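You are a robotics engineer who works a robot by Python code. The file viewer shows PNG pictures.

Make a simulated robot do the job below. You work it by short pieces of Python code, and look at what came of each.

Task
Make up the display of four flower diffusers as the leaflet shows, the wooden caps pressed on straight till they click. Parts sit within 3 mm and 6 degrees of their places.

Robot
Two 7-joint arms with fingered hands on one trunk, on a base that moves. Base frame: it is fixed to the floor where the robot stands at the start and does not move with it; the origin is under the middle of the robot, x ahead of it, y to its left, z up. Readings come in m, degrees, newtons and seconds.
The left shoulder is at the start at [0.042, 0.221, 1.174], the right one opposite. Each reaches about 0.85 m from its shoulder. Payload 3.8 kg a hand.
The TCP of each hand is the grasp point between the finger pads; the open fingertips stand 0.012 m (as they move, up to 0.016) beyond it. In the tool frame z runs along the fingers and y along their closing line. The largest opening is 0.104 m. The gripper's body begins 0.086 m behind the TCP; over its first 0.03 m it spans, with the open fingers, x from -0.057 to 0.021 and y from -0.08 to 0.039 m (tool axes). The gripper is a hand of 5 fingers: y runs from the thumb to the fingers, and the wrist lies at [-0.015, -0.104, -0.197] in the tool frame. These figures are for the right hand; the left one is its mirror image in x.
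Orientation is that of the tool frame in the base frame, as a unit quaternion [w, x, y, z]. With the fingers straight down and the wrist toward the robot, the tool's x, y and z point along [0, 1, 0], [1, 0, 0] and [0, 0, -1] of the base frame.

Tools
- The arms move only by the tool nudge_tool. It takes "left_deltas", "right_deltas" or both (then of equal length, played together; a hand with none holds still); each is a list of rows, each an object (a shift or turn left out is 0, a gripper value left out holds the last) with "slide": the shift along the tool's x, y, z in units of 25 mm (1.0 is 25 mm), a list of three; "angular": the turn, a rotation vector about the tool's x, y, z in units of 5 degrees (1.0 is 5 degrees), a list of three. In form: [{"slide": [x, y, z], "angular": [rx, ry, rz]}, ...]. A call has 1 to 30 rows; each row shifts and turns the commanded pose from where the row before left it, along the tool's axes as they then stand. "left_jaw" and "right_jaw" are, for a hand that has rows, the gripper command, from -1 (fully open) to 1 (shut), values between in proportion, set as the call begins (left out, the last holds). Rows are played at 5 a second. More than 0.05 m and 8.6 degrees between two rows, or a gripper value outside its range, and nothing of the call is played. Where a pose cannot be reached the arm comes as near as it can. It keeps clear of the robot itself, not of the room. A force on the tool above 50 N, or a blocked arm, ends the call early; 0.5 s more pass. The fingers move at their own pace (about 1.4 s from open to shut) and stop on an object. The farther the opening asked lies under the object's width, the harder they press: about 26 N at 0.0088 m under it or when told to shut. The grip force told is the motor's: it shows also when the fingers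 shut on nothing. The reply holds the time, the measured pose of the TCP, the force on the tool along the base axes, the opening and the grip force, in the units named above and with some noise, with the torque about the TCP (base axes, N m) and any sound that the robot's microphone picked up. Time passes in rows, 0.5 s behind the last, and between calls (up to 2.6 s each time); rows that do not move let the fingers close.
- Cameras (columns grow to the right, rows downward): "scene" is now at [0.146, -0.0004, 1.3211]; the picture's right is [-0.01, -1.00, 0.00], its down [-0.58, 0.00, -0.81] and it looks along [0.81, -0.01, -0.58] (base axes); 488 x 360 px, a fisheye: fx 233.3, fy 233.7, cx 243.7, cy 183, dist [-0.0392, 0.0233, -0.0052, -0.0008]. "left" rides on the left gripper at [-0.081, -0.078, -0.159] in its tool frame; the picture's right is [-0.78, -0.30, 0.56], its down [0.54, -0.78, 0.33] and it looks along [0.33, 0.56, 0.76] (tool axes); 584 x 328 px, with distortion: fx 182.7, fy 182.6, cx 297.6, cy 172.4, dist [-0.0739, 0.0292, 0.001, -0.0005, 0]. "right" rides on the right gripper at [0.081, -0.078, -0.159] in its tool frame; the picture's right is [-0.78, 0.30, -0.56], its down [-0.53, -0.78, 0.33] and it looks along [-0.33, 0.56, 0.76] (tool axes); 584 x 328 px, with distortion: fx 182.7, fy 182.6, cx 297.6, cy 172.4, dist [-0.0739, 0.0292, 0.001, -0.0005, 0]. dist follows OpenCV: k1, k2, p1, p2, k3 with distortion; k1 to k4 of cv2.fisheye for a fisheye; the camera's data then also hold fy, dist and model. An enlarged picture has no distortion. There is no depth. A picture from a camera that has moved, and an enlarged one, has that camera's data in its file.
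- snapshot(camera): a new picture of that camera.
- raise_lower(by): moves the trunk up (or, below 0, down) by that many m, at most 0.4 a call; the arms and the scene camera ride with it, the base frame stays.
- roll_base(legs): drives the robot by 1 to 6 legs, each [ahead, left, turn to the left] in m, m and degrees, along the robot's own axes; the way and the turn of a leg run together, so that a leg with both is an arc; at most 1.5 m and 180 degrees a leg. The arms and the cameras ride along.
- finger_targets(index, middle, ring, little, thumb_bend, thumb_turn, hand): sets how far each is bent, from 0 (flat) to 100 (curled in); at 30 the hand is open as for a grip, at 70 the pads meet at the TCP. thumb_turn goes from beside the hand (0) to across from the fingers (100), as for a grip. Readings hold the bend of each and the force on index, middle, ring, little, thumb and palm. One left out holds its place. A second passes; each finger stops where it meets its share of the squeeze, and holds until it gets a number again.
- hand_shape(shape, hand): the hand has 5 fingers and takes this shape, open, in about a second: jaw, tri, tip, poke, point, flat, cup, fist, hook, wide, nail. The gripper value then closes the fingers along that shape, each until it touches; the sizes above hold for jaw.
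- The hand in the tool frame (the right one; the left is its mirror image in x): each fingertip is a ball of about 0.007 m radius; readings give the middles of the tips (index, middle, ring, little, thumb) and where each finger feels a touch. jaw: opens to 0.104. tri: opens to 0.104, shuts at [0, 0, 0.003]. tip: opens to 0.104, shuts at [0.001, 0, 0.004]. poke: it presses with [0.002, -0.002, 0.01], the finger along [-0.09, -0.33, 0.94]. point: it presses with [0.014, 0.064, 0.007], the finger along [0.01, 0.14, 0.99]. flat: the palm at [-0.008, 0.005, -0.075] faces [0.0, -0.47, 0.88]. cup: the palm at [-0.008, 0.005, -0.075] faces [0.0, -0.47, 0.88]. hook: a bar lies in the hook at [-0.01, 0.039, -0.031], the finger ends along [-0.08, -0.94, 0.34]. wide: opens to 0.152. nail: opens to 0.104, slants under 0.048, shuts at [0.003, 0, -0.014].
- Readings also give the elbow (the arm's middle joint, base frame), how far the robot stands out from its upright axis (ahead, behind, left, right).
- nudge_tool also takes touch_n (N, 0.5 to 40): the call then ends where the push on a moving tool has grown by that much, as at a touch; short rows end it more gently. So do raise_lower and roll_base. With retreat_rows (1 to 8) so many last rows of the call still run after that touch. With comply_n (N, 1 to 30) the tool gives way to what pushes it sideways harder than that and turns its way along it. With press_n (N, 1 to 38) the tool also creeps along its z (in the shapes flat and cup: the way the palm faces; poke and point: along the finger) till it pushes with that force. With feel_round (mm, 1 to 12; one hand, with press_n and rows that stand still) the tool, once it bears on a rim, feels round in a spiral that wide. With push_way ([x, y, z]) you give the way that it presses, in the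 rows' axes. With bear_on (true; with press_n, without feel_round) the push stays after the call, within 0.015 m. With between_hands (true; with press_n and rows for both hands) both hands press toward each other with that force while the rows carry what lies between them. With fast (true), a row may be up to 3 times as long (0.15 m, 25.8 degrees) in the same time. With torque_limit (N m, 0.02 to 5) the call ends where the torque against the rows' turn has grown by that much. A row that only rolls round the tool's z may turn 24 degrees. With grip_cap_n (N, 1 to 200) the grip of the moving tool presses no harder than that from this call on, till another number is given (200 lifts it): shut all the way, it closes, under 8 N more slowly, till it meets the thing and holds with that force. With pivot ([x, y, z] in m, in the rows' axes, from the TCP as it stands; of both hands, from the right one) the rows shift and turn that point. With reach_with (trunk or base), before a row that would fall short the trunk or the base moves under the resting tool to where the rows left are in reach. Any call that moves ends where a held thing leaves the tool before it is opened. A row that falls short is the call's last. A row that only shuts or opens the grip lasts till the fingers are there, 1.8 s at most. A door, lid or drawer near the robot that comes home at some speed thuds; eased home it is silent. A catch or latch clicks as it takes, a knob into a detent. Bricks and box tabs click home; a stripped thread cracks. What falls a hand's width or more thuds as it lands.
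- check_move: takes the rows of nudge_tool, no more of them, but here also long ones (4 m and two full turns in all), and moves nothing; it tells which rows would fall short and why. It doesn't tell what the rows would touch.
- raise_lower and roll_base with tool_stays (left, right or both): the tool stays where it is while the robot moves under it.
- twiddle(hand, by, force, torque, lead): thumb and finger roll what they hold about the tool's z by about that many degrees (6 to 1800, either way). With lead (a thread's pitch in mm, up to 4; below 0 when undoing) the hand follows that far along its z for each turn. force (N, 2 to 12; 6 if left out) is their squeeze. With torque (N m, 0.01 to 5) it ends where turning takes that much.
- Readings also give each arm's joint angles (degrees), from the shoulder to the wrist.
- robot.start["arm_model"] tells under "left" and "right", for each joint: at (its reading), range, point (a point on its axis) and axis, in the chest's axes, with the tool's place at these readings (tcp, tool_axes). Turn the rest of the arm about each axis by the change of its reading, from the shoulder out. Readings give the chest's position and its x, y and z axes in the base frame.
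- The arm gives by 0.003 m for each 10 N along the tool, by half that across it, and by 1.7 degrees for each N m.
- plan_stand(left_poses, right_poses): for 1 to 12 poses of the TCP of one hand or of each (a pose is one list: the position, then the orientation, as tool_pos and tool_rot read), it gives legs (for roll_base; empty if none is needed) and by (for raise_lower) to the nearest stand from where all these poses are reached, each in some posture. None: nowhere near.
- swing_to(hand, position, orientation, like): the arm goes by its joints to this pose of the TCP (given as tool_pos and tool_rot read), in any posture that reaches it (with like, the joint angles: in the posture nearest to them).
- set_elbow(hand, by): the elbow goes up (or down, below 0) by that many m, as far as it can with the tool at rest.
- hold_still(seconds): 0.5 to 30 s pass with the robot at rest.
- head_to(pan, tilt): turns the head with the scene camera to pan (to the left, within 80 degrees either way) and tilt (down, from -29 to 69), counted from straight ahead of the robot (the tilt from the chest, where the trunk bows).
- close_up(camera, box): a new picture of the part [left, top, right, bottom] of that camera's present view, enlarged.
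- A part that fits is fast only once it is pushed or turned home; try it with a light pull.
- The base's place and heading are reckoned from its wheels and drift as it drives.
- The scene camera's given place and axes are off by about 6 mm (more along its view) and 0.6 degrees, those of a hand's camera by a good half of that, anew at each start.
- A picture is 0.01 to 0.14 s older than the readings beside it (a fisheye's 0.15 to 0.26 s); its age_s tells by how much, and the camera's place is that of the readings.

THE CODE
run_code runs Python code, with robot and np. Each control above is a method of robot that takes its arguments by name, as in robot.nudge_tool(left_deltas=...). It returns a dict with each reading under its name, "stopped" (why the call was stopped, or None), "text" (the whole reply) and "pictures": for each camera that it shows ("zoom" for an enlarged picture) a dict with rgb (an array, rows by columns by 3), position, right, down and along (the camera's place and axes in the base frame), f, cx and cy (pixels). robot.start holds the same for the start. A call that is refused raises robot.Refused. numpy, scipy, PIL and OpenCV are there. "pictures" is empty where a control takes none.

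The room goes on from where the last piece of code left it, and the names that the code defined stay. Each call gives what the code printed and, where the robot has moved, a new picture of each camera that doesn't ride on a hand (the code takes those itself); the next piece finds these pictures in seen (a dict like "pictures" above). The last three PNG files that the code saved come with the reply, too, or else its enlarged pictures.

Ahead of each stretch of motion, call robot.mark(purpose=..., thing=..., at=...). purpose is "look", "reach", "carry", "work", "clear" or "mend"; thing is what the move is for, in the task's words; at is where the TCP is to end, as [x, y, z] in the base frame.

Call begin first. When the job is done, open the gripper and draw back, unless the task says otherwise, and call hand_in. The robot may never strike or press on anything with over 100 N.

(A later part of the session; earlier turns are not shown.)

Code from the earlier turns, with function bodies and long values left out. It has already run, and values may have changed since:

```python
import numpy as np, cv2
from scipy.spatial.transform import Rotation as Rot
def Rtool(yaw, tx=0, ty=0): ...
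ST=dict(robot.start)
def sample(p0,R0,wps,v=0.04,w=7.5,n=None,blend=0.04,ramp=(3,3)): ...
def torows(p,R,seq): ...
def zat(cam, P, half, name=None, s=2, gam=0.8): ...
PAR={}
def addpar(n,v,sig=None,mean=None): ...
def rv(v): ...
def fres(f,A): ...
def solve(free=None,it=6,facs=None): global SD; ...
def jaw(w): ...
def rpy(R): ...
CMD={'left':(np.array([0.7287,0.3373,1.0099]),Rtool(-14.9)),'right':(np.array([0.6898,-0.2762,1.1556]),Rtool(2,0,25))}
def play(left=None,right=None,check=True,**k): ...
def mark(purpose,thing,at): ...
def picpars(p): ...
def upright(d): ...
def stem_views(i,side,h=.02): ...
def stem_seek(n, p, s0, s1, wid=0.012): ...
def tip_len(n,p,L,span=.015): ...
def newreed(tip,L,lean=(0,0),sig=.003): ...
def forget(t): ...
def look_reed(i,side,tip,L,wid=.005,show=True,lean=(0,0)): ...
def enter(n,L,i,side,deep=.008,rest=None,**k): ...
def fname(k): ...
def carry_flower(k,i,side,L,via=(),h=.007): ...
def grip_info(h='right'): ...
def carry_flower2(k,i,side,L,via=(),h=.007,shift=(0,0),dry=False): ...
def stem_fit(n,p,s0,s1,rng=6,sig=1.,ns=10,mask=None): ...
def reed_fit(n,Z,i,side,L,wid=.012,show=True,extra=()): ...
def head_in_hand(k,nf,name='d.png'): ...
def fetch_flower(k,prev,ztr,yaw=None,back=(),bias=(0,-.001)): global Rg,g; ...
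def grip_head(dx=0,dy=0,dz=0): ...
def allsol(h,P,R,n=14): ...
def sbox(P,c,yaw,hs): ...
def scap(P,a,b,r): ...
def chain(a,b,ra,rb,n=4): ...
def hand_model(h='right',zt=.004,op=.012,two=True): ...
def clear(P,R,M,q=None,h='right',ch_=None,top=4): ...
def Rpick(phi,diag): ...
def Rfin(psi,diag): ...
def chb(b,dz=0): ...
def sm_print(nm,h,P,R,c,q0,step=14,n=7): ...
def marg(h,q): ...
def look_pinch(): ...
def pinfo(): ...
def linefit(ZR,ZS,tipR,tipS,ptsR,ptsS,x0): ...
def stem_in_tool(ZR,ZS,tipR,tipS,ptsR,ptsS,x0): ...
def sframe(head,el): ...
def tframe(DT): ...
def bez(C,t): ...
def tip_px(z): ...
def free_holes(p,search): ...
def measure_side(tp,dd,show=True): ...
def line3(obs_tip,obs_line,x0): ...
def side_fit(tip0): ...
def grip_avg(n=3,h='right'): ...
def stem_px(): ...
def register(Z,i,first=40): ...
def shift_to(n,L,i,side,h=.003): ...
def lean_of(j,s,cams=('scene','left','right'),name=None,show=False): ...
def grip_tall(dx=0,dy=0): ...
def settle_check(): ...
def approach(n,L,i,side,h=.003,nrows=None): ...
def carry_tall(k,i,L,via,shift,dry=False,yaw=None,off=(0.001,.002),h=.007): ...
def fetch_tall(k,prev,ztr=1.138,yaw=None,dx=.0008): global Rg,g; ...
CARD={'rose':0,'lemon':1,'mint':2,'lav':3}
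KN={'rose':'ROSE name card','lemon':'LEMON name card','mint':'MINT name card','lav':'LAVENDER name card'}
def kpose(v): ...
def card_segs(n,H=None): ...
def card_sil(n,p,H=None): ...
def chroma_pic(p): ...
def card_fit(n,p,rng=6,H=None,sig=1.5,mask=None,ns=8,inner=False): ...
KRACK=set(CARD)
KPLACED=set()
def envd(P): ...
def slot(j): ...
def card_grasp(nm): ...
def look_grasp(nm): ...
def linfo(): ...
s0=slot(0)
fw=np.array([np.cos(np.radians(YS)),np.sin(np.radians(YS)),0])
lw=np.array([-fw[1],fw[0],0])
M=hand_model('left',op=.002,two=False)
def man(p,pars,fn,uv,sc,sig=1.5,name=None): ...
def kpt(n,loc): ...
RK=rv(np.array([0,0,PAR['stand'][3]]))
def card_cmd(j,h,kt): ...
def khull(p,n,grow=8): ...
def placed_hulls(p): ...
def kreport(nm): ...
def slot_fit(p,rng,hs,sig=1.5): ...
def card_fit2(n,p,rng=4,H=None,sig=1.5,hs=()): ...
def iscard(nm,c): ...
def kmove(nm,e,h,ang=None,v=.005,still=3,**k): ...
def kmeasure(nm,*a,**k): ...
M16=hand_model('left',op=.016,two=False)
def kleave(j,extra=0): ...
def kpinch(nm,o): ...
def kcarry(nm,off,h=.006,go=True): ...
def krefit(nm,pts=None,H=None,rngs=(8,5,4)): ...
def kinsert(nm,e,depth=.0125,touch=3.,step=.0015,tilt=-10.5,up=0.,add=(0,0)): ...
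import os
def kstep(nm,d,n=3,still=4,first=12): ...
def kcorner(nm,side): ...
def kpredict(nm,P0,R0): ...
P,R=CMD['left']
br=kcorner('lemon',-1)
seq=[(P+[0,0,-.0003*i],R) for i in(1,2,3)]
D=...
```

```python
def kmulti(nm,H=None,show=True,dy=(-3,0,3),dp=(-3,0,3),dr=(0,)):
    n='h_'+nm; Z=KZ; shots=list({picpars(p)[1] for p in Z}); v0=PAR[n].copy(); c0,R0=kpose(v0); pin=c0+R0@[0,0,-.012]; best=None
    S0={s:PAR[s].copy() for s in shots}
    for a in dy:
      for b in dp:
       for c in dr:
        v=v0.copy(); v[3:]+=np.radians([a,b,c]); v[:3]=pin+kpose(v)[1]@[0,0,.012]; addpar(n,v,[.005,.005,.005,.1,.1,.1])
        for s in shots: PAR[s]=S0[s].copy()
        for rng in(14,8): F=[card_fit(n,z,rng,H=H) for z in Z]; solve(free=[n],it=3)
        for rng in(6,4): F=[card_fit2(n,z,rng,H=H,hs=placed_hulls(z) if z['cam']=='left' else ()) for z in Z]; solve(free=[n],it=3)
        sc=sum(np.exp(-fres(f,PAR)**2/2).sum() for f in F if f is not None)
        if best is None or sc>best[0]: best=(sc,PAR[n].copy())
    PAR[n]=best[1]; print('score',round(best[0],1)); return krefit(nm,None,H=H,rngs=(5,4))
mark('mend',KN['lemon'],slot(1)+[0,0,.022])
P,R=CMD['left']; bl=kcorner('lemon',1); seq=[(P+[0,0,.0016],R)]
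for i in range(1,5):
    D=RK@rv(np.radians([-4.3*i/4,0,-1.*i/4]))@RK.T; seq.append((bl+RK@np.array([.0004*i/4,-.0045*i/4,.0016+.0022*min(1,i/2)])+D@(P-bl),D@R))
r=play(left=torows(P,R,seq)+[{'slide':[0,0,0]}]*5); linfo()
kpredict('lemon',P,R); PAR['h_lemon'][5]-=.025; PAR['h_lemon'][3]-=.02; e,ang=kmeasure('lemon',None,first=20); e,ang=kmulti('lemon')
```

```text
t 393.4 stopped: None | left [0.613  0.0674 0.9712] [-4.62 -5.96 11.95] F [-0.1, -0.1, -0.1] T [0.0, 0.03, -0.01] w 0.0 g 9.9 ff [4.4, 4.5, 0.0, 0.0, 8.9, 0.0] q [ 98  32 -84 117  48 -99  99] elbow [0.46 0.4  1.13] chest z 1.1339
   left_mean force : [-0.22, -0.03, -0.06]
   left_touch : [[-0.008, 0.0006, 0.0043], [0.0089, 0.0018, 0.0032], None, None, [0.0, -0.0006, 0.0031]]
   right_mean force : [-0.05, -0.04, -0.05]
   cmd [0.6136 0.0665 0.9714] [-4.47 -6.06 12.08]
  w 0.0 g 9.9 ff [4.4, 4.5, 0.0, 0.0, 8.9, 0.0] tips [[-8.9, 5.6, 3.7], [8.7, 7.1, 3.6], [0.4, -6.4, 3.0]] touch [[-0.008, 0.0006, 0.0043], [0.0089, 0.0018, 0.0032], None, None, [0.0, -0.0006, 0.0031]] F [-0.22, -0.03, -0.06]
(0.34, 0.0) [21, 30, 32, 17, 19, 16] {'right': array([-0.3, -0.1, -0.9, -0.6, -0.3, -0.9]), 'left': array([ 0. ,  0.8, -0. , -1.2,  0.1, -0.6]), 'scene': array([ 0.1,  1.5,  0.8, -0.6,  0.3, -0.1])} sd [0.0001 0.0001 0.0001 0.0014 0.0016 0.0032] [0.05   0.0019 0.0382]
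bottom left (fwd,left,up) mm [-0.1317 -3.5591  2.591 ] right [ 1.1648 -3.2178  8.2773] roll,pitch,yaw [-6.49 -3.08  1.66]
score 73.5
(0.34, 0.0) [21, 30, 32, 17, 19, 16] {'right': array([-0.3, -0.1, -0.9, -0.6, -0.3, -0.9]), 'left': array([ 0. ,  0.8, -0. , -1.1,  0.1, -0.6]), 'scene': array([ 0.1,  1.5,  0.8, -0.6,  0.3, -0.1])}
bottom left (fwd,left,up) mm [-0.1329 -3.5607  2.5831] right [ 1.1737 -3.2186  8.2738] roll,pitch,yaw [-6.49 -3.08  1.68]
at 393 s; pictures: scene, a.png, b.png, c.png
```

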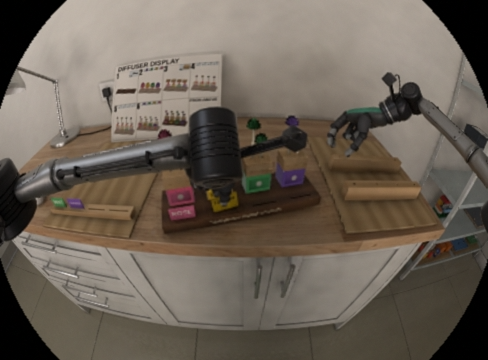

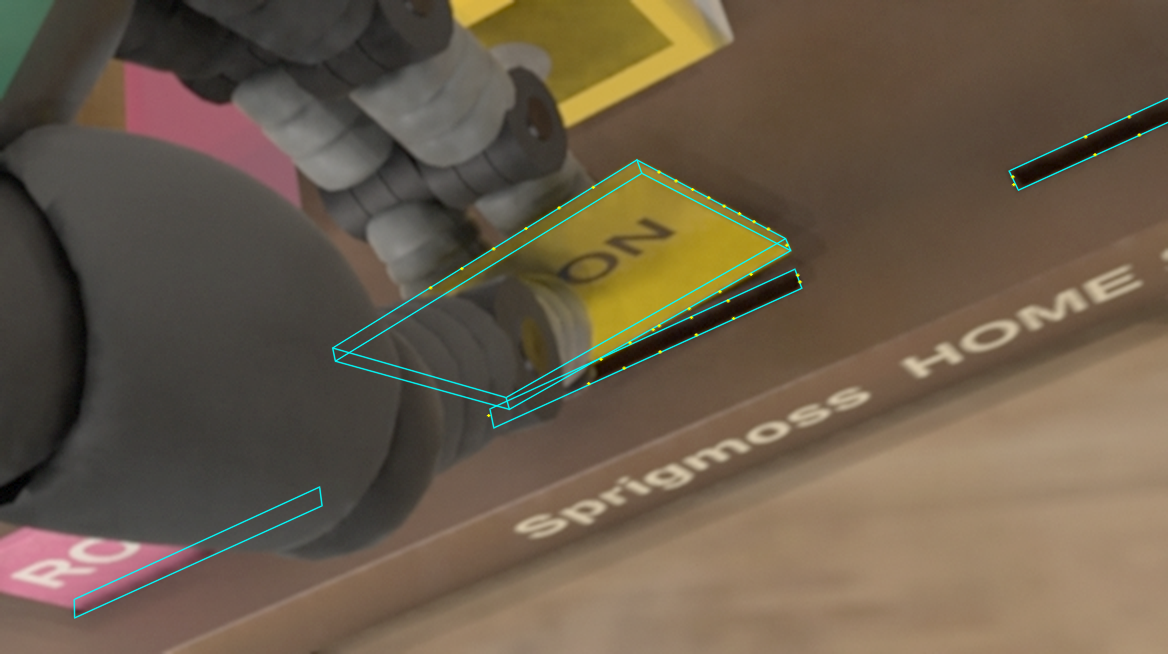

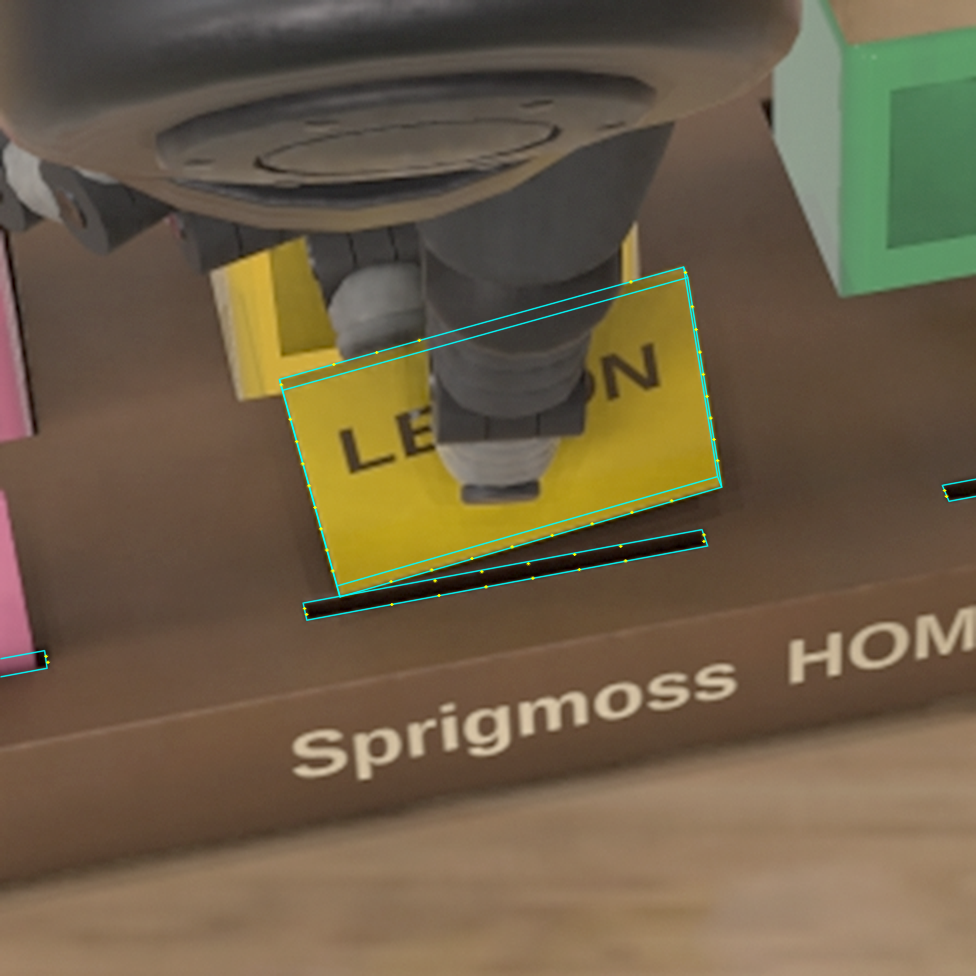

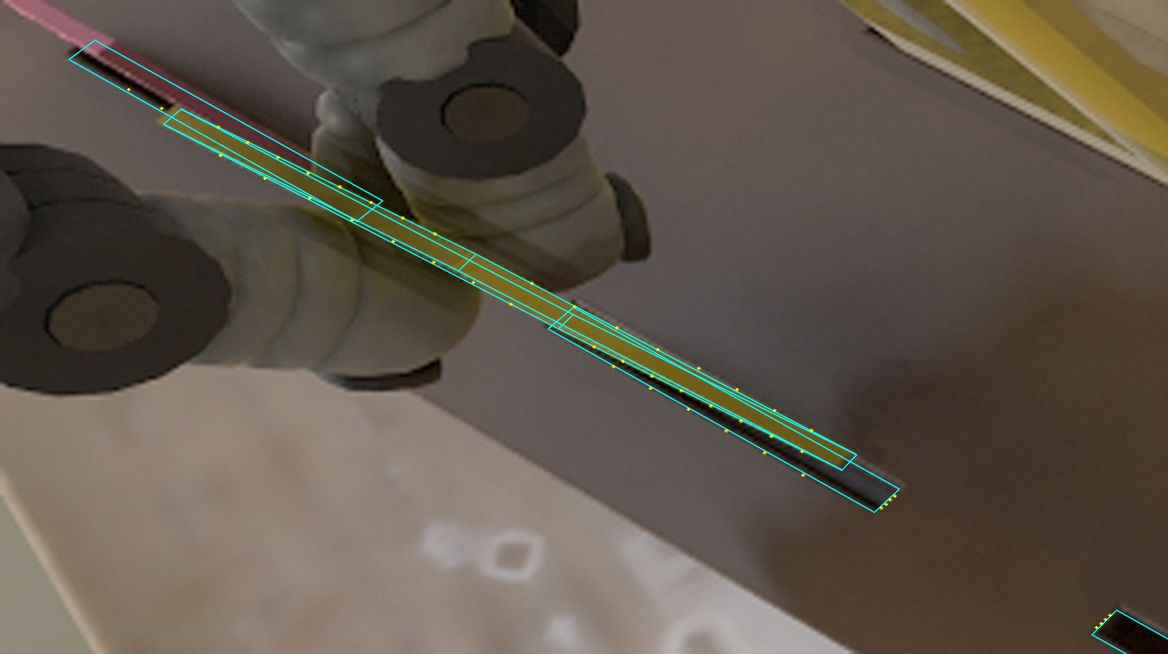

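```python
mark('carry',KN['lemon'],slot(1)+[0,0,.022])
P,R=CMD['left']; n_=7; seq=[(P+RK@np.array([.00025,0,-.0056])*i/n_,R) for i in range(1,n_+1)]
r=play(left=torows(P,R,seq)+[{'slide':[0,0,0]}]*2,touch_n=2.5); linfo()
kpredict('lemon',P,R); e,ang=kmeasure('lemon',None,first=14,H=.033); e,ang=kmulti('lemon',H=.033,dy=(-2,0,2),dp=(-2,0,2))
```

```text
t 395.4 stopped: None | left [0.6132 0.0677 0.966 ] [-4.62 -5.96 11.95] F [0.7, 0.1, -0.1] T [-0.03, 0.01, 0.01] w 0.0 g 9.7 ff [4.4, 4.6, 0.0, 0.0, 9.0, 0.0] q [ 98  32 -85 117  48 -98  99] elbow [0.46 0.4  1.12] chest z 1.1339
   left_mean force : [-0.24, -0.07, -0.05]
   left_touch : [[-0.0075, 0.0009, 0.0038], [0.0084, 0.0015, 0.0034], None, None, [-0.0008, -0.001, 0.0023]]
   right_mean force : [0.62, 0.3, -0.01]
   cmd [0.6138 0.0666 0.9658] [-4.47 -6.06 12.08]
  w 0.0 g 9.7 ff [4.4, 4.6, 0.0, 0.0, 9.0, 0.0] tips [[-8.9, 5.6, 3.7], [8.7, 7.1, 3.6], [0.4, -6.4, 3.0]] touch [[-0.0075, 0.0009, 0.0038], [0.0084, 0.0015, 0.0034], None, None, [-0.0008, -0.001, 0.0023]] F [-0.24, -0.07, -0.05]
(0.36, 0.01) [12, 22, 26, 6, 12, 17] {'left': array([ 0.1,  0.4,  0.4, -1.7,  1.5, -0.4]), 'scene': array([ 0.5,  1.5,  0.6, -0.5,  0.2, -0.1]), 'right': array([-1.3,  0.1, -0.8, -0.6,  0.7, -1.5])} sd [0.0001 0.0001 0.0001 0.0015 0.0029 0.0039] [0.05   0.0019 0.0382]
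bottom left (fwd,left,up) mm [ 0.5914 -2.9225 -2.6703] right [ 1.8156 -2.5712  3.119 ] roll,pitch,yaw [-6.61 -3.34  1.6 ]
score 55.3
(0.37, 0.01) [12, 22, 26, 6, 12, 17] {'left': array([ 0.1,  0.4,  0.4, -1.7,  1.5, -0.4]), 'scene': array([ 0.5,  1.5,  0.6, -0.5,  0.2, -0.1]), 'right': array([-1.3,  0.1, -0.8, -0.6,  0.7, -1.5])}
bottom left (fwd,left,up) mm [ 0.5912 -2.9227 -2.6713] right [ 1.8151 -2.5712  3.1192] roll,pitch,yaw [-6.61 -3.34  1.6 ]
at 395 s; pictures: scene, a.png, b.png, c.png
```

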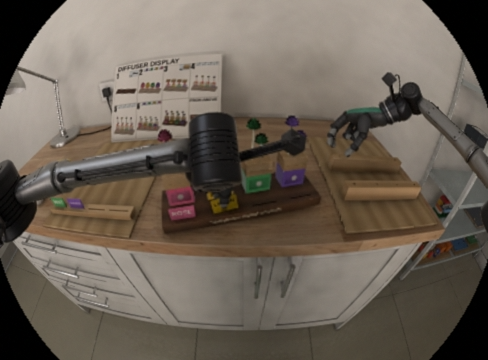

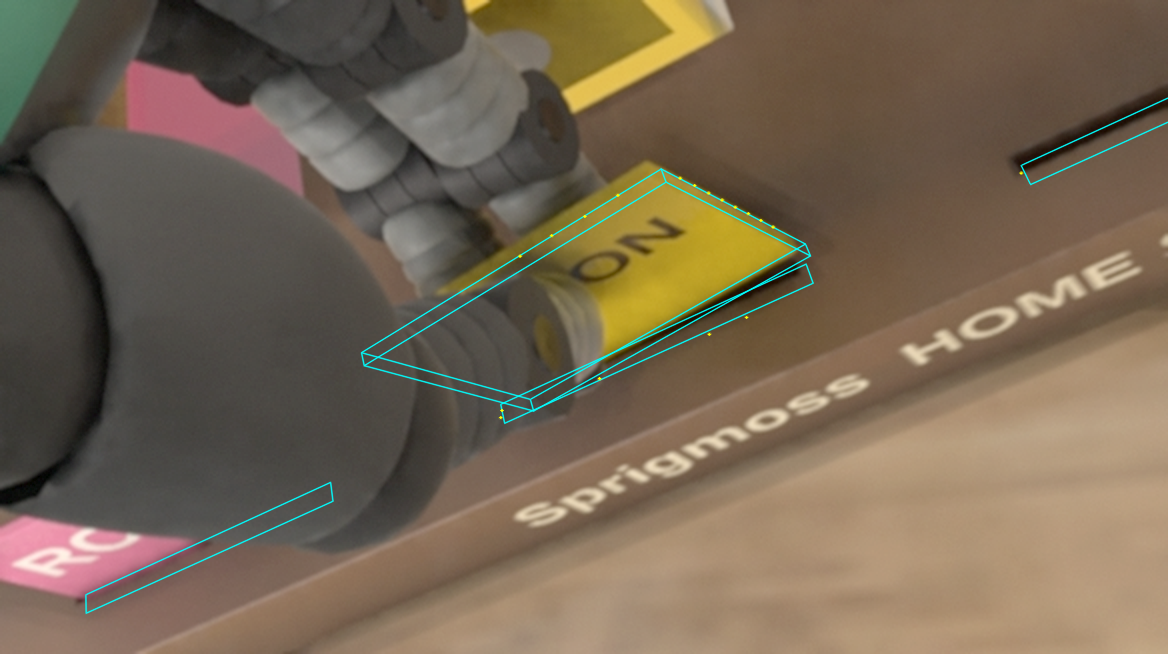

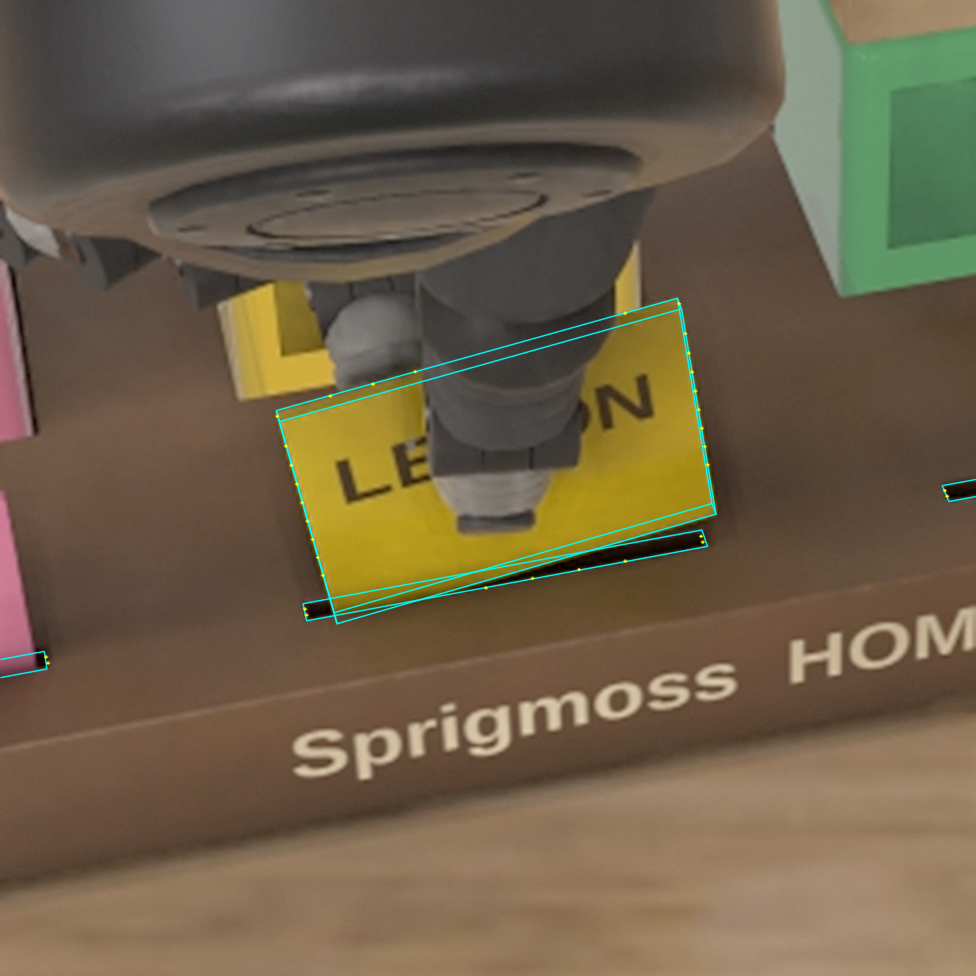

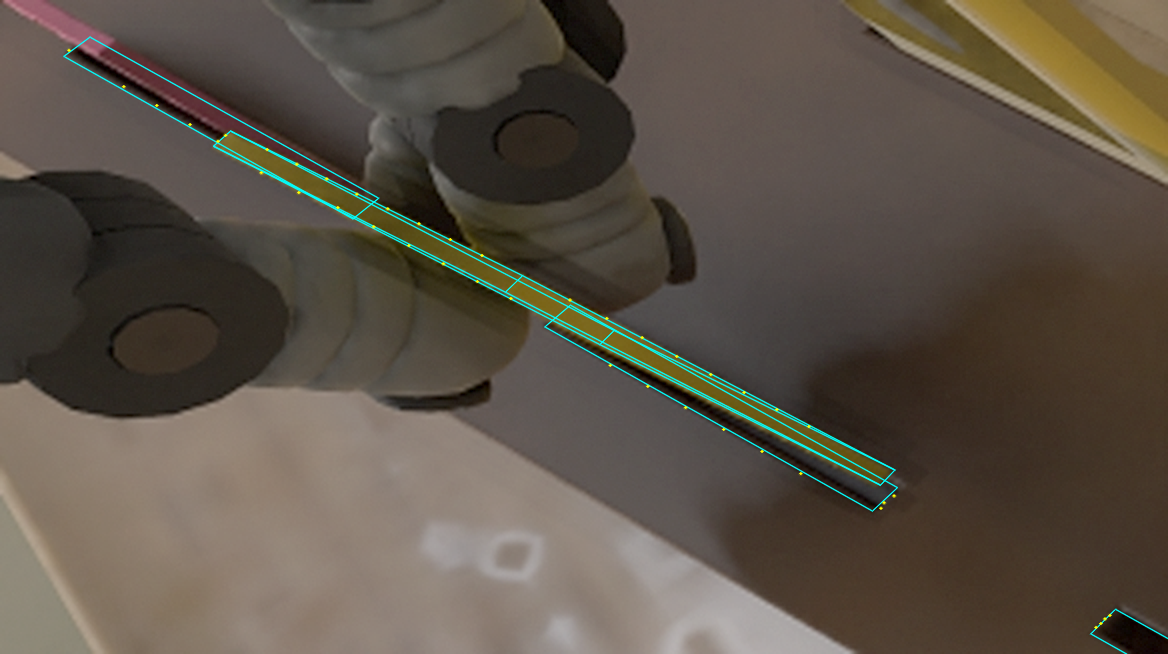

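```python
def kswing(nm,ang,tilt=-10.5,left=.0005,touch=3.,n1=3,n2=5,n3=6):
    j=CARD[nm]; P,R=CMD['left']; bl=kcorner(nm,1); c,Rk=kpose(PAR['h_'+nm]); W_,T_,H_=PAR['kdim']; o=(bl-slot(j))@RK; seq=[]
    def pose(pt,roll,yaw):
        D=RK@rv(np.radians([roll,0,0]))@rv(np.radians([0,0,yaw]))@RK.T; return slot(j)+RK@pt+D@(P-bl),D@R
    o1=np.array([0,W_/2+left,min(o[2],-.0025)]); o2=np.array([0,W_/2+.0001,-.0038])
    for i in range(1,n1+1): seq.append(pose(o+(o1-o)*i/n1,0,-ang[2]*i/n1))
    for i in range(1,n2+1): seq.append(pose(o1+(o2-o1)*[i/n2,max(0,(i-3)/(n2-3)),i/n2],-ang[0]*i/n2,-ang[2]))
    P2,R2=seq[-1]; piv=np.array([0,.0006,.0036]); lean=min(0,tilt-rpy(R2)[1]); fx=-.026*np.sin(np.radians(ang[1]))*.8
    for i in range(1,n3+1):
        f=min(1,i/(n3-2)); R1=RK@rv(np.radians([0,lean*f,0]))@RK.T@R2; seq.append((P2+R2@piv+RK@np.array([fx*f,0,-.0085*i/n3])-R1@piv,R1))
    r=play(left=torows(P,R,seq),touch_n=touch); linfo(); print(len(seq))
    return P,R
def kseat(nm):
    j=CARD[nm]; addpar('h_'+nm,np.r_[slot(j)+[0,0,.028],PAR['stand'][3],0,0],[.004,.004,.004,.05,.1,.05]); kmeasure(nm,None,first=16,H=.024,zc=.014)
    return kmulti(nm,H=.024,dy=(0,),dp=(-3,0,3))
P,R=kswing('lemon',ang); e,ang=kseat('lemon')
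```

```text
t 398.9 stopped: stopped in row 14 (left hand): the force on the tool changed by as much as was asked; the commanded pose now lies on the row's line, as far along as the tool got | left [0.6144 0.0654 0.9565] [  2.3  -10.38   9.74] F [-0.5, -0.6, 1.0] T [0.01, 0.0, -0.01] w 0.0 g 9.9 ff [4.8, 4.5, 0.0, 0.1, 9.9, 0.0] q [  99   28  -89  115   44 -102   97] elbow [0.47 0.38 1.13] chest z 1.1339
   left_touch : [[-0.0084, 0.0014, 0.0036], [0.0098, 0.0014, 0.0036], None, None, [-0.0006, -0.001, 0.0038]]
   stopped in row 14 (left hand) : the force on the tool changed by as much as was asked; the commanded pose now lies on the row's line, as far along as the tool got
   cmd [0.614  0.0661 0.9555] [  2.08 -10.52   9.78]
  w 0.0 g 9.9 ff [4.8, 4.5, 0.0, 0.1, 9.9, 0.0] tips [[-8.9, 5.5, 3.9], [8.7, 7.1, 3.6], [0.4, -6.4, 3.0]] touch [[-0.0084, 0.0014, 0.0036], [0.0098, 0.0014, 0.0036], None, None, [-0.0006, -0.001, 0.0038]] F [-0.24, -0.07, -0.05]
14
(0.26, 0.0) [14, 8, 26, 8, 6, 17] {'right': array([-1.5,  0.1, -0. , -0.5,  0.6, -1.7]), 'left': array([-0.2,  0.1,  0.3, -0.5,  0. , -0.4]), 'scene': array([ 0.5,  1.4,  0.4, -0.5,  0.2, -0.1])} sd [0.0001 0.0001 0.0001 0.0013 0.0038 0.0063] [0.05   0.0019 0.0382]
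bottom left (fwd,left,up) mm [  0.694   -0.8562 -10.1693] right [  0.6087  -0.8561 -10.0954] roll,pitch,yaw [-0.09 -1.93 -0.1 ]
score 46.6
(0.26, 0.0) [14, 8, 26, 8, 6, 17] {'right': array([-1.5,  0. , -0. , -0.5,  0.6, -1.7]), 'left': array([-0.2,  0.1,  0.3, -0.5,  0. , -0.4]), 'scene': array([ 0.5,  1.4,  0.4, -0.5,  0.2, -0.1])}
bottom left (fwd,left,up) mm [  0.6919  -0.8602 -10.1692] right [  0.6069  -0.86   -10.0878] roll,pitch,yaw [-0.09 -1.93 -0.1 ]
at 399 s; pictures: scene, a.png, b.png, c.png
```

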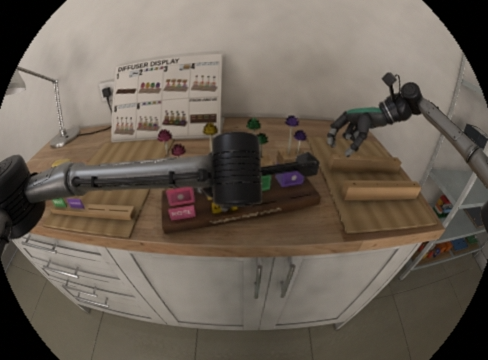

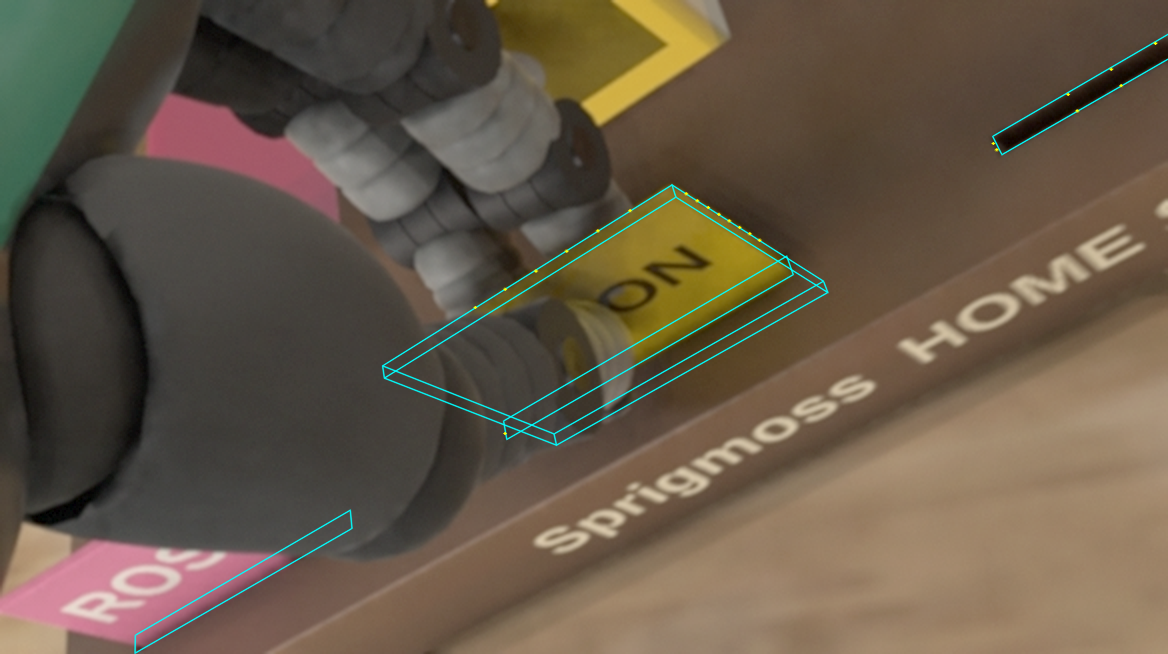

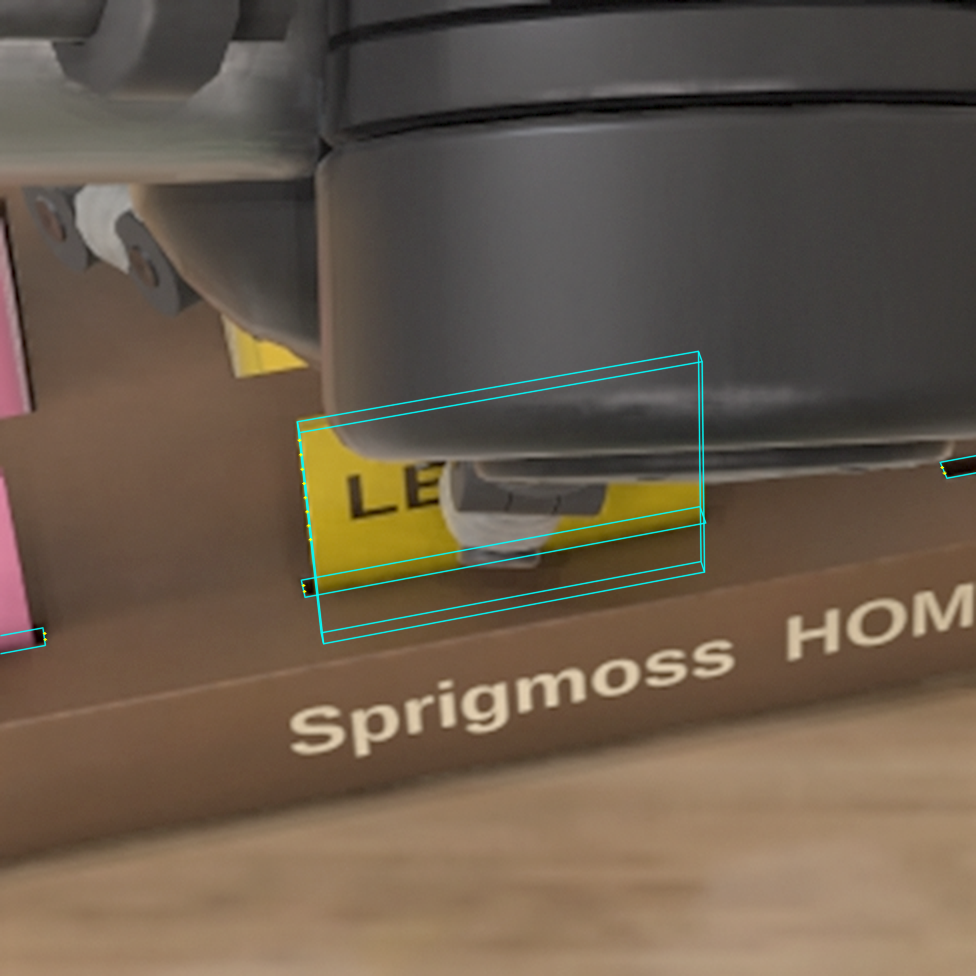

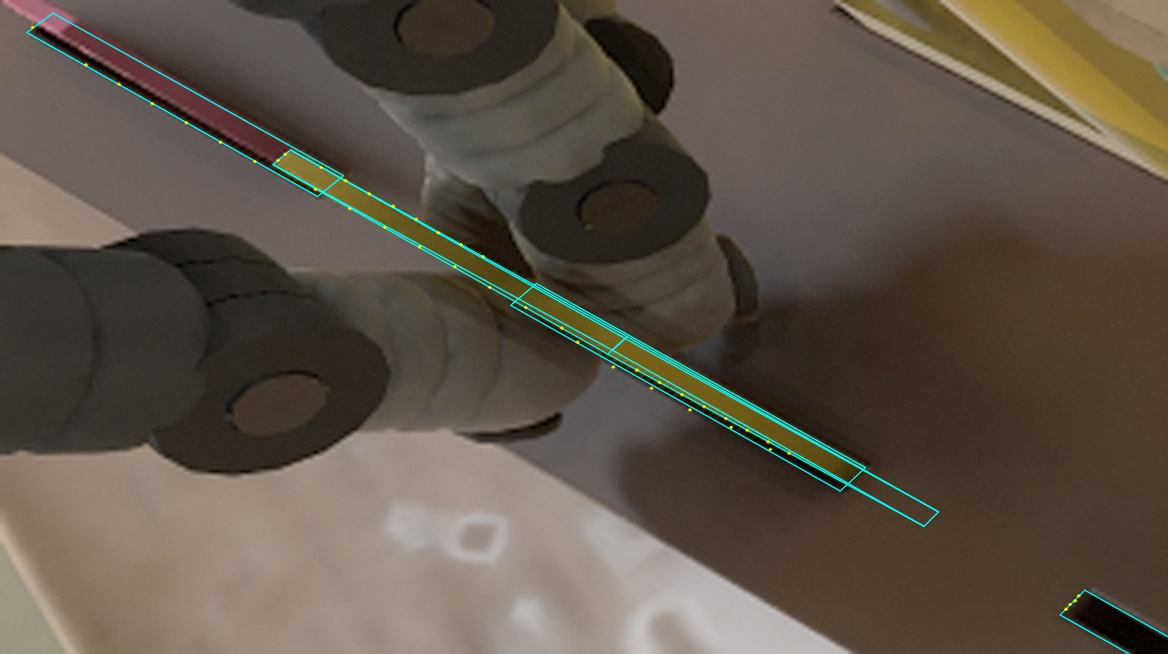

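```python
def kleave():
    p0,R0=CMD['left']; return [(p0+[0,0,.026],R0),(p0+[0,0,.037]-fw*.012+lw*.012,R0)]
def kfetch(nm,prev):
    KPLACED.add(prev); p0,R0=CMD['left']; mark('clear',KN[prev],p0+[0,0,.037]-fw*.012+lw*.012)
    seq=sample(p0,R0,kleave(),v=.014,w=2.5,blend=.008,ramp=(3,1))
    r=play(left=[{'slide':[0,0,0]}]*2+torows(p0,R0,seq),left_jaw=jaw(.008)); linfo()
    p0,R0=CMD['left']; G,RG=card_grasp(nm); mark('reach',KN[nm],G)
    wps=[(np.array([.584,.17,1.0]),R0),(np.array([.61,.29,1.0]),Rtool(0,-9)),(G+[-.006,-.012,.042],RG),(G+[0,0,.02],RG),(G,RG)]
    seq=sample(p0,R0,wps,v=.038,w=4,blend=.025,ramp=(3,7)); cl=[clear(P,R,M16,h='left',top=1)[0] for P,R in seq]; print(len(seq),cl)
    assert min(cl)[0]>=3
    r=play(left=torows(p0,R0,seq)+[{'slide':[0,0,0]}],left_jaw=jaw(.018)); linfo()
    return look_grasp(nm)
KT=-7; KIN=np.array([0,.0018,-.0052])
o=kfetch('mint','lemon'); z=zat('scene',slot(1)+lw*.04+[0,0,.015],.09,'c.png')
```

```text
t 401.5 stopped: None | left [0.6    0.0774 0.993 ] [  2.05 -10.43   9.67] F [0.4, -0.2, -0.8] T [0.01, 0.02, -0.01] w 0.0074 g 0.1 ff [0.1, 0.1, 0.1, 0.0, 0.0, 0.0] q [ 101   30  -84  119   47 -106   96] elbow [0.46 0.39 1.14] chest z 1.1339
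   cmd [0.6003 0.0761 0.9925] [  2.08 -10.52   9.78]
  w 0.0074 g 0.1 ff [0.1, 0.1, 0.1, 0.0, 0.0, 0.0] tips [[-9.0, 11.5, 3.9], [9.1, 10.7, 4.4], [0.6, -11.8, 2.9]] touch [[-0.0084, 0.0014, 0.0036], [0.0098, 0.0014, 0.0036], None, None, [-0.0006, -0.001, 0.0038]] F [-0.24, -0.07, -0.05]
17 [(14, 'index', 'bot1'), (14, 'fingers', 'bot0'), (15, 'fingers', 'bot0'), (11, 'index', 'bot0'), (27, 'index', 'bot0'), (56, 'index', 'fl0L'), (63, 'thumb', 'krack'), (61, 'thumb', 'krack'), (56, 'fingers', 'k_lav'), (33, 'fingers', 'k_lav'), (30, 'fingers', 'k_lav'), (29, 'fingers', 'k_lav'), (27, 'fingers', 'k_mint'), (17, 'fingers', 'k_mint'), (8, 'fingers', 'k_mint'), (6, 'fingers', 'k_mint'), (6, 'fingers', 'k_mint')]
t 405.3 stopped: None | left [0.6602 0.5073 0.9503] [-0.32 -7.25 -6.56] F [-0.3, 0.9, -0.2] T [0.03, 0.01, -0.02] w 0.0167 g 0.1 ff [0.0, 0.0, 0.0, 0.1, 0.0, 0.0] q [ 88  98 -79 106  84 -46  11] elbow [0.21 0.59 1.13] chest z 1.1318
   cmd [0.6604 0.5063 0.9507] [ 0.  -7.  -6.5]
  w 0.0167 g 0.1 ff [0.0, 0.0, 0.0, 0.1, 0.0, 0.0] tips [[-9.3, 16.4, 4.2], [8.5, 16.1, 3.4], [-0.6, -17.8, 2.9]] touch [[-0.0084, 0.0014, 0.0036], [0.0098, 0.0014, 0.0036], None, None, [-0.0006, -0.001, 0.0038]] F [-0.24, -0.07, -0.05]
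(0.28, 0.0) 20 shot [ 0.5 -0.3 -0.2  0.7  1.   0.6] card top in tool mm [-1.7898  2.7933 -7.4863] normal in tool [-0.0011  0.9928  0.1201] [[-0.0093, 0.0164, 0.0042], [0.0085, 0.0161, 0.0034], [0.0245, -0.0075, -0.0554], [0.036, -0.008, -0.062], [-0.0006, -0.0178, 0.0029]]
at 405 s; pictures: scene, a.png, b.png, c.png
```

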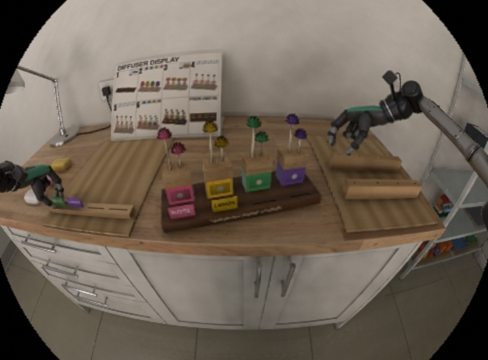

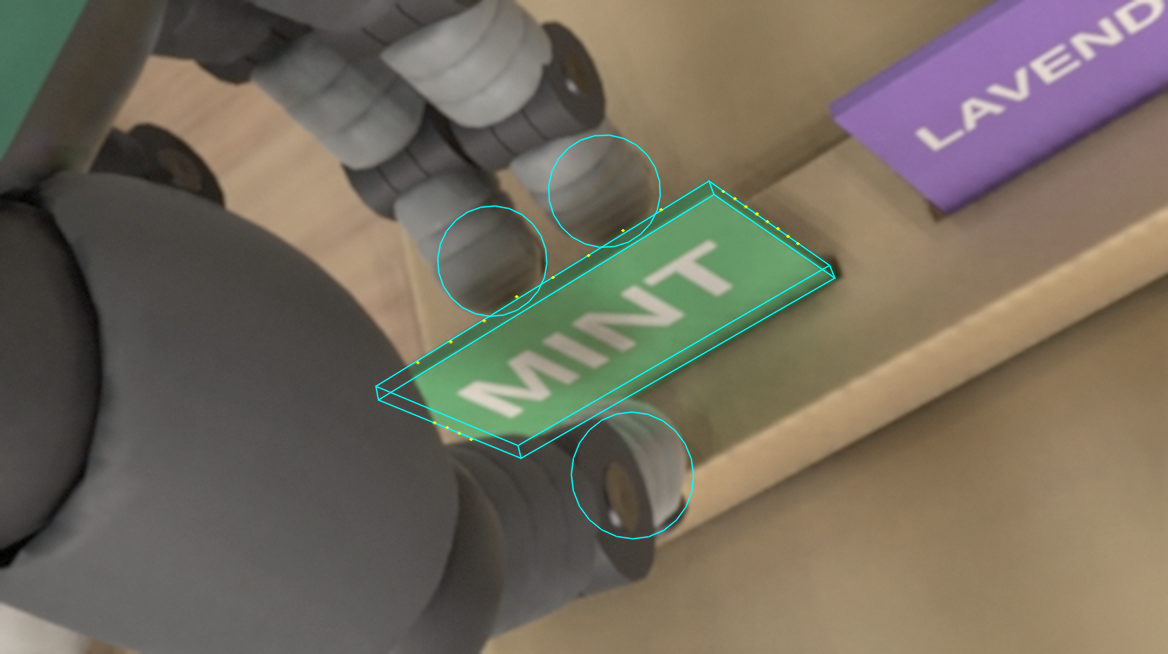

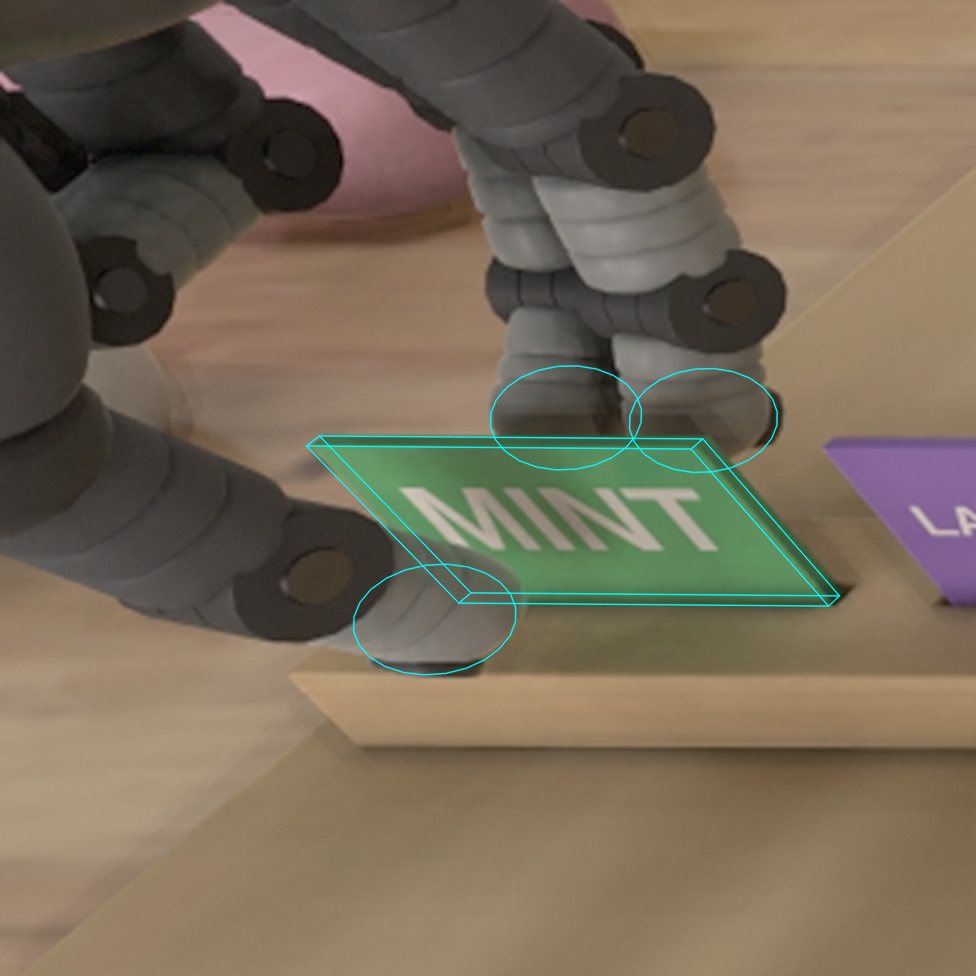

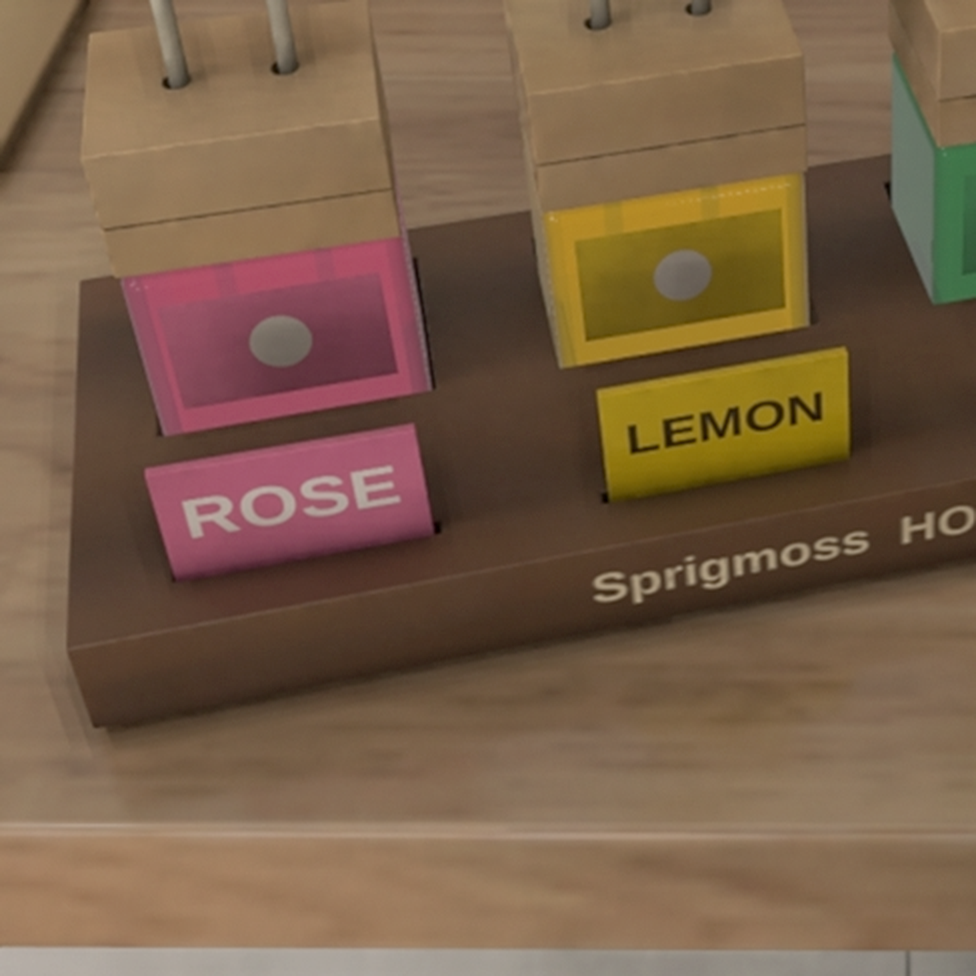

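```python
o2=o.copy(); o2[1]-=.0004; kpinch('mint',o2); os.remove('b.png')
```

```text
dy 0.0004320721107000347
t 407.0 stopped: None | left [0.6601 0.5071 0.9497] [-0.32 -7.25 -6.56] F [-0.7, 0.4, -0.4] T [-0.01, -0.01, 0.02] w 0.0003 g 9.9 ff [5.2, 4.1, 0.0, 0.0, 9.7, 0.1] q [ 88  97 -78 106  84 -46  11] elbow [0.21 0.59 1.13] chest z 1.1318
   left_mean force : [-0.2, 0.1, 0.08]
   left_touch : [[-0.0089, 0.001, 0.0028], [0.009, 0.0028, 0.0033], None, None, [-0.0002, -0.0005, 0.0039]]
   right_mean force : [-0.14, 0.2, -0.01]
   cmd [0.6609 0.5063 0.9507] [ 0.  -7.  -6.5]
  w 0.0003 g 9.9 ff [5.2, 4.1, 0.0, 0.0, 9.7, 0.1] tips [[-8.9, 6.8, 4.6], [9.4, 7.4, 3.0], [0.6, -6.0, 2.9]] touch [[-0.0089, 0.001, 0.0028], [0.009, 0.0028, 0.0033], None, None, [-0.0002, -0.0005, 0.0039]] F [-0.2, 0.1, 0.08]
at 407 s; pictures: scene, a.png
```

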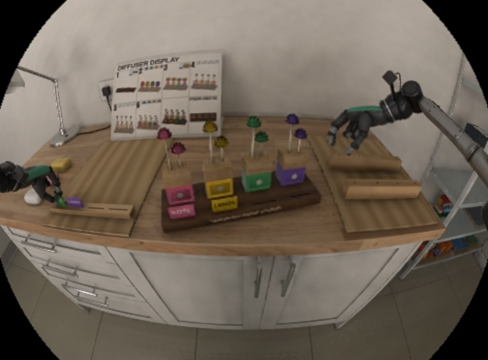

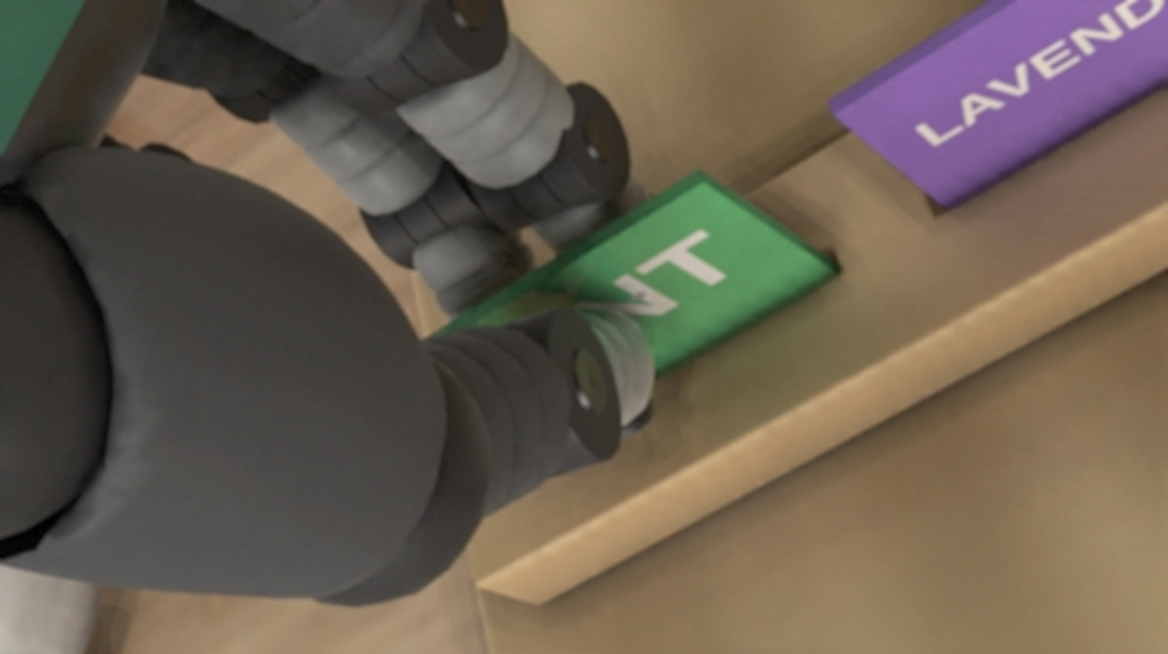

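```python
def kcarry(nm,h=.006,go=True,roll=-6.):
    j=CARD[nm]; s=slot(j); p0,R0=CMD['left']; KRACK.discard(nm); W_,T_,H_=PAR['kdim']
    Rk=kpose(PAR['k_'+nm])[1]@rv(np.radians([-1.2,-.5,-1.8])); kt=(np.array([-.0012,.0012,-.0075]),R0.T@Rk)
    Rc=RK@rv(np.radians([roll,-.7,0])); Rs=Rc@kt[1].T; top=s+RK@np.array([-.0005,W_/2-.0035,h])-Rc@[0,W_/2,-H_]; H0=top-Rs@kt[0]; zc=1.008
    wps=[(p0+[0,0,.022],R0),(p0+[-.02,-.012,.054],R0),(np.r_[(s0-fw*.018+lw*.07)[:2],zc],Rtool(5,-7)),(np.r_[(s-fw*.014+lw*.028)[:2],zc],Rs),(H0+[0,0,.012],Rs),(H0,Rs)]
    seq=sample(p0,R0,wps,v=.036,w=4,blend=.025,ramp=(7,8)); Mk=dict(M)
    Mk['card']=[(kt[0]+kt[1]@[0,y,-H_+z],.001) for y in np.linspace(-.025,.025,7) for z in(0,.015)]
    print(len(seq),H0,rpy(Rs))
    for P,R in seq: print('  ',P.round(4),[c for c in clear(P,R,Mk,h='left',top=4) if c[0]<14])
    rows=torows(p0,R0,seq)+[{'slide':[0,0,0]}]*4
    if not go: print(robot.check_move(left_deltas=rows)['text'][:200]); return kt
    mark('carry',KN[nm],s+[0,0,.022]); r=play(left=rows); linfo(); return kt
kt=kcarry('mint',go=False)
```

```text
24 [ 0.6251 -0.0159  0.9731] [-4.83 -6.8  11.22]
   [0.6609 0.5063 0.9556] [(-4, 'card', 'krack'), (10, 'card', 'counter'), (13, 'card', 'k_lav')]
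   [0.6606 0.5061 0.9653] [(6, 'card', 'krack'), (13, 'card', 'k_lav')]
   [0.6562 0.5035 0.979 ] [(11, 'card', 'k_lav')]
   [0.6468 0.497  0.9947] []
   [0.637  0.4775 1.0045] []
   [0.6298 0.4491 1.0052] []
   [0.6217 0.4159 1.0056] []
   [0.6136 0.3827 1.006 ] []
   [0.6054 0.3495 1.0064] []
   [0.5973 0.3163 1.0068] []
   [0.5892 0.2831 1.0072] []
   [0.5811 0.2498 1.0076] []
   [0.5753 0.2162 1.0079] []
   [0.5785 0.1822 1.008 ] []
   [0.5843 0.1485 1.008 ] []
   [0.5901 0.1148 1.008 ] []
   [0.596  0.0811 1.008 ] []
   [0.6011 0.0517 1.008 ] []
   [0.6055 0.0264 1.0078] []
   [0.6115 0.0065 1.0032] []
   [ 0.6185 -0.0061  0.9942] []
   [ 0.6236 -0.0137  0.9853] [(7, 'fingers', 'bot2'), (7, 'index', 'bot2')]
   [ 0.6251 -0.0159  0.9774] [(5, 'fingers', 'bot2'), (6, 'index', 'bot2'), (9, 'card', 'stand'), (13, 'fingers', 'bot1')]
   [ 0.6251 -0.0159  0.9731] [(3, 'fingers', 'bot2'), (4, 'index', 'bot2'), (5, 'card', 'stand'), (12, 'fingers', 'bot1')]
every row is in reach
left fingertips at the last pose, as now bent (base frame): [[0.633, -0.024, 0.971], [0.631, -0.006, 0.97], [0.606, 0.01, 1.032], [0.602, 0.021, 1.036], [0.62, -0.018, 0.969]]
at 407 s; pictures: scene
```

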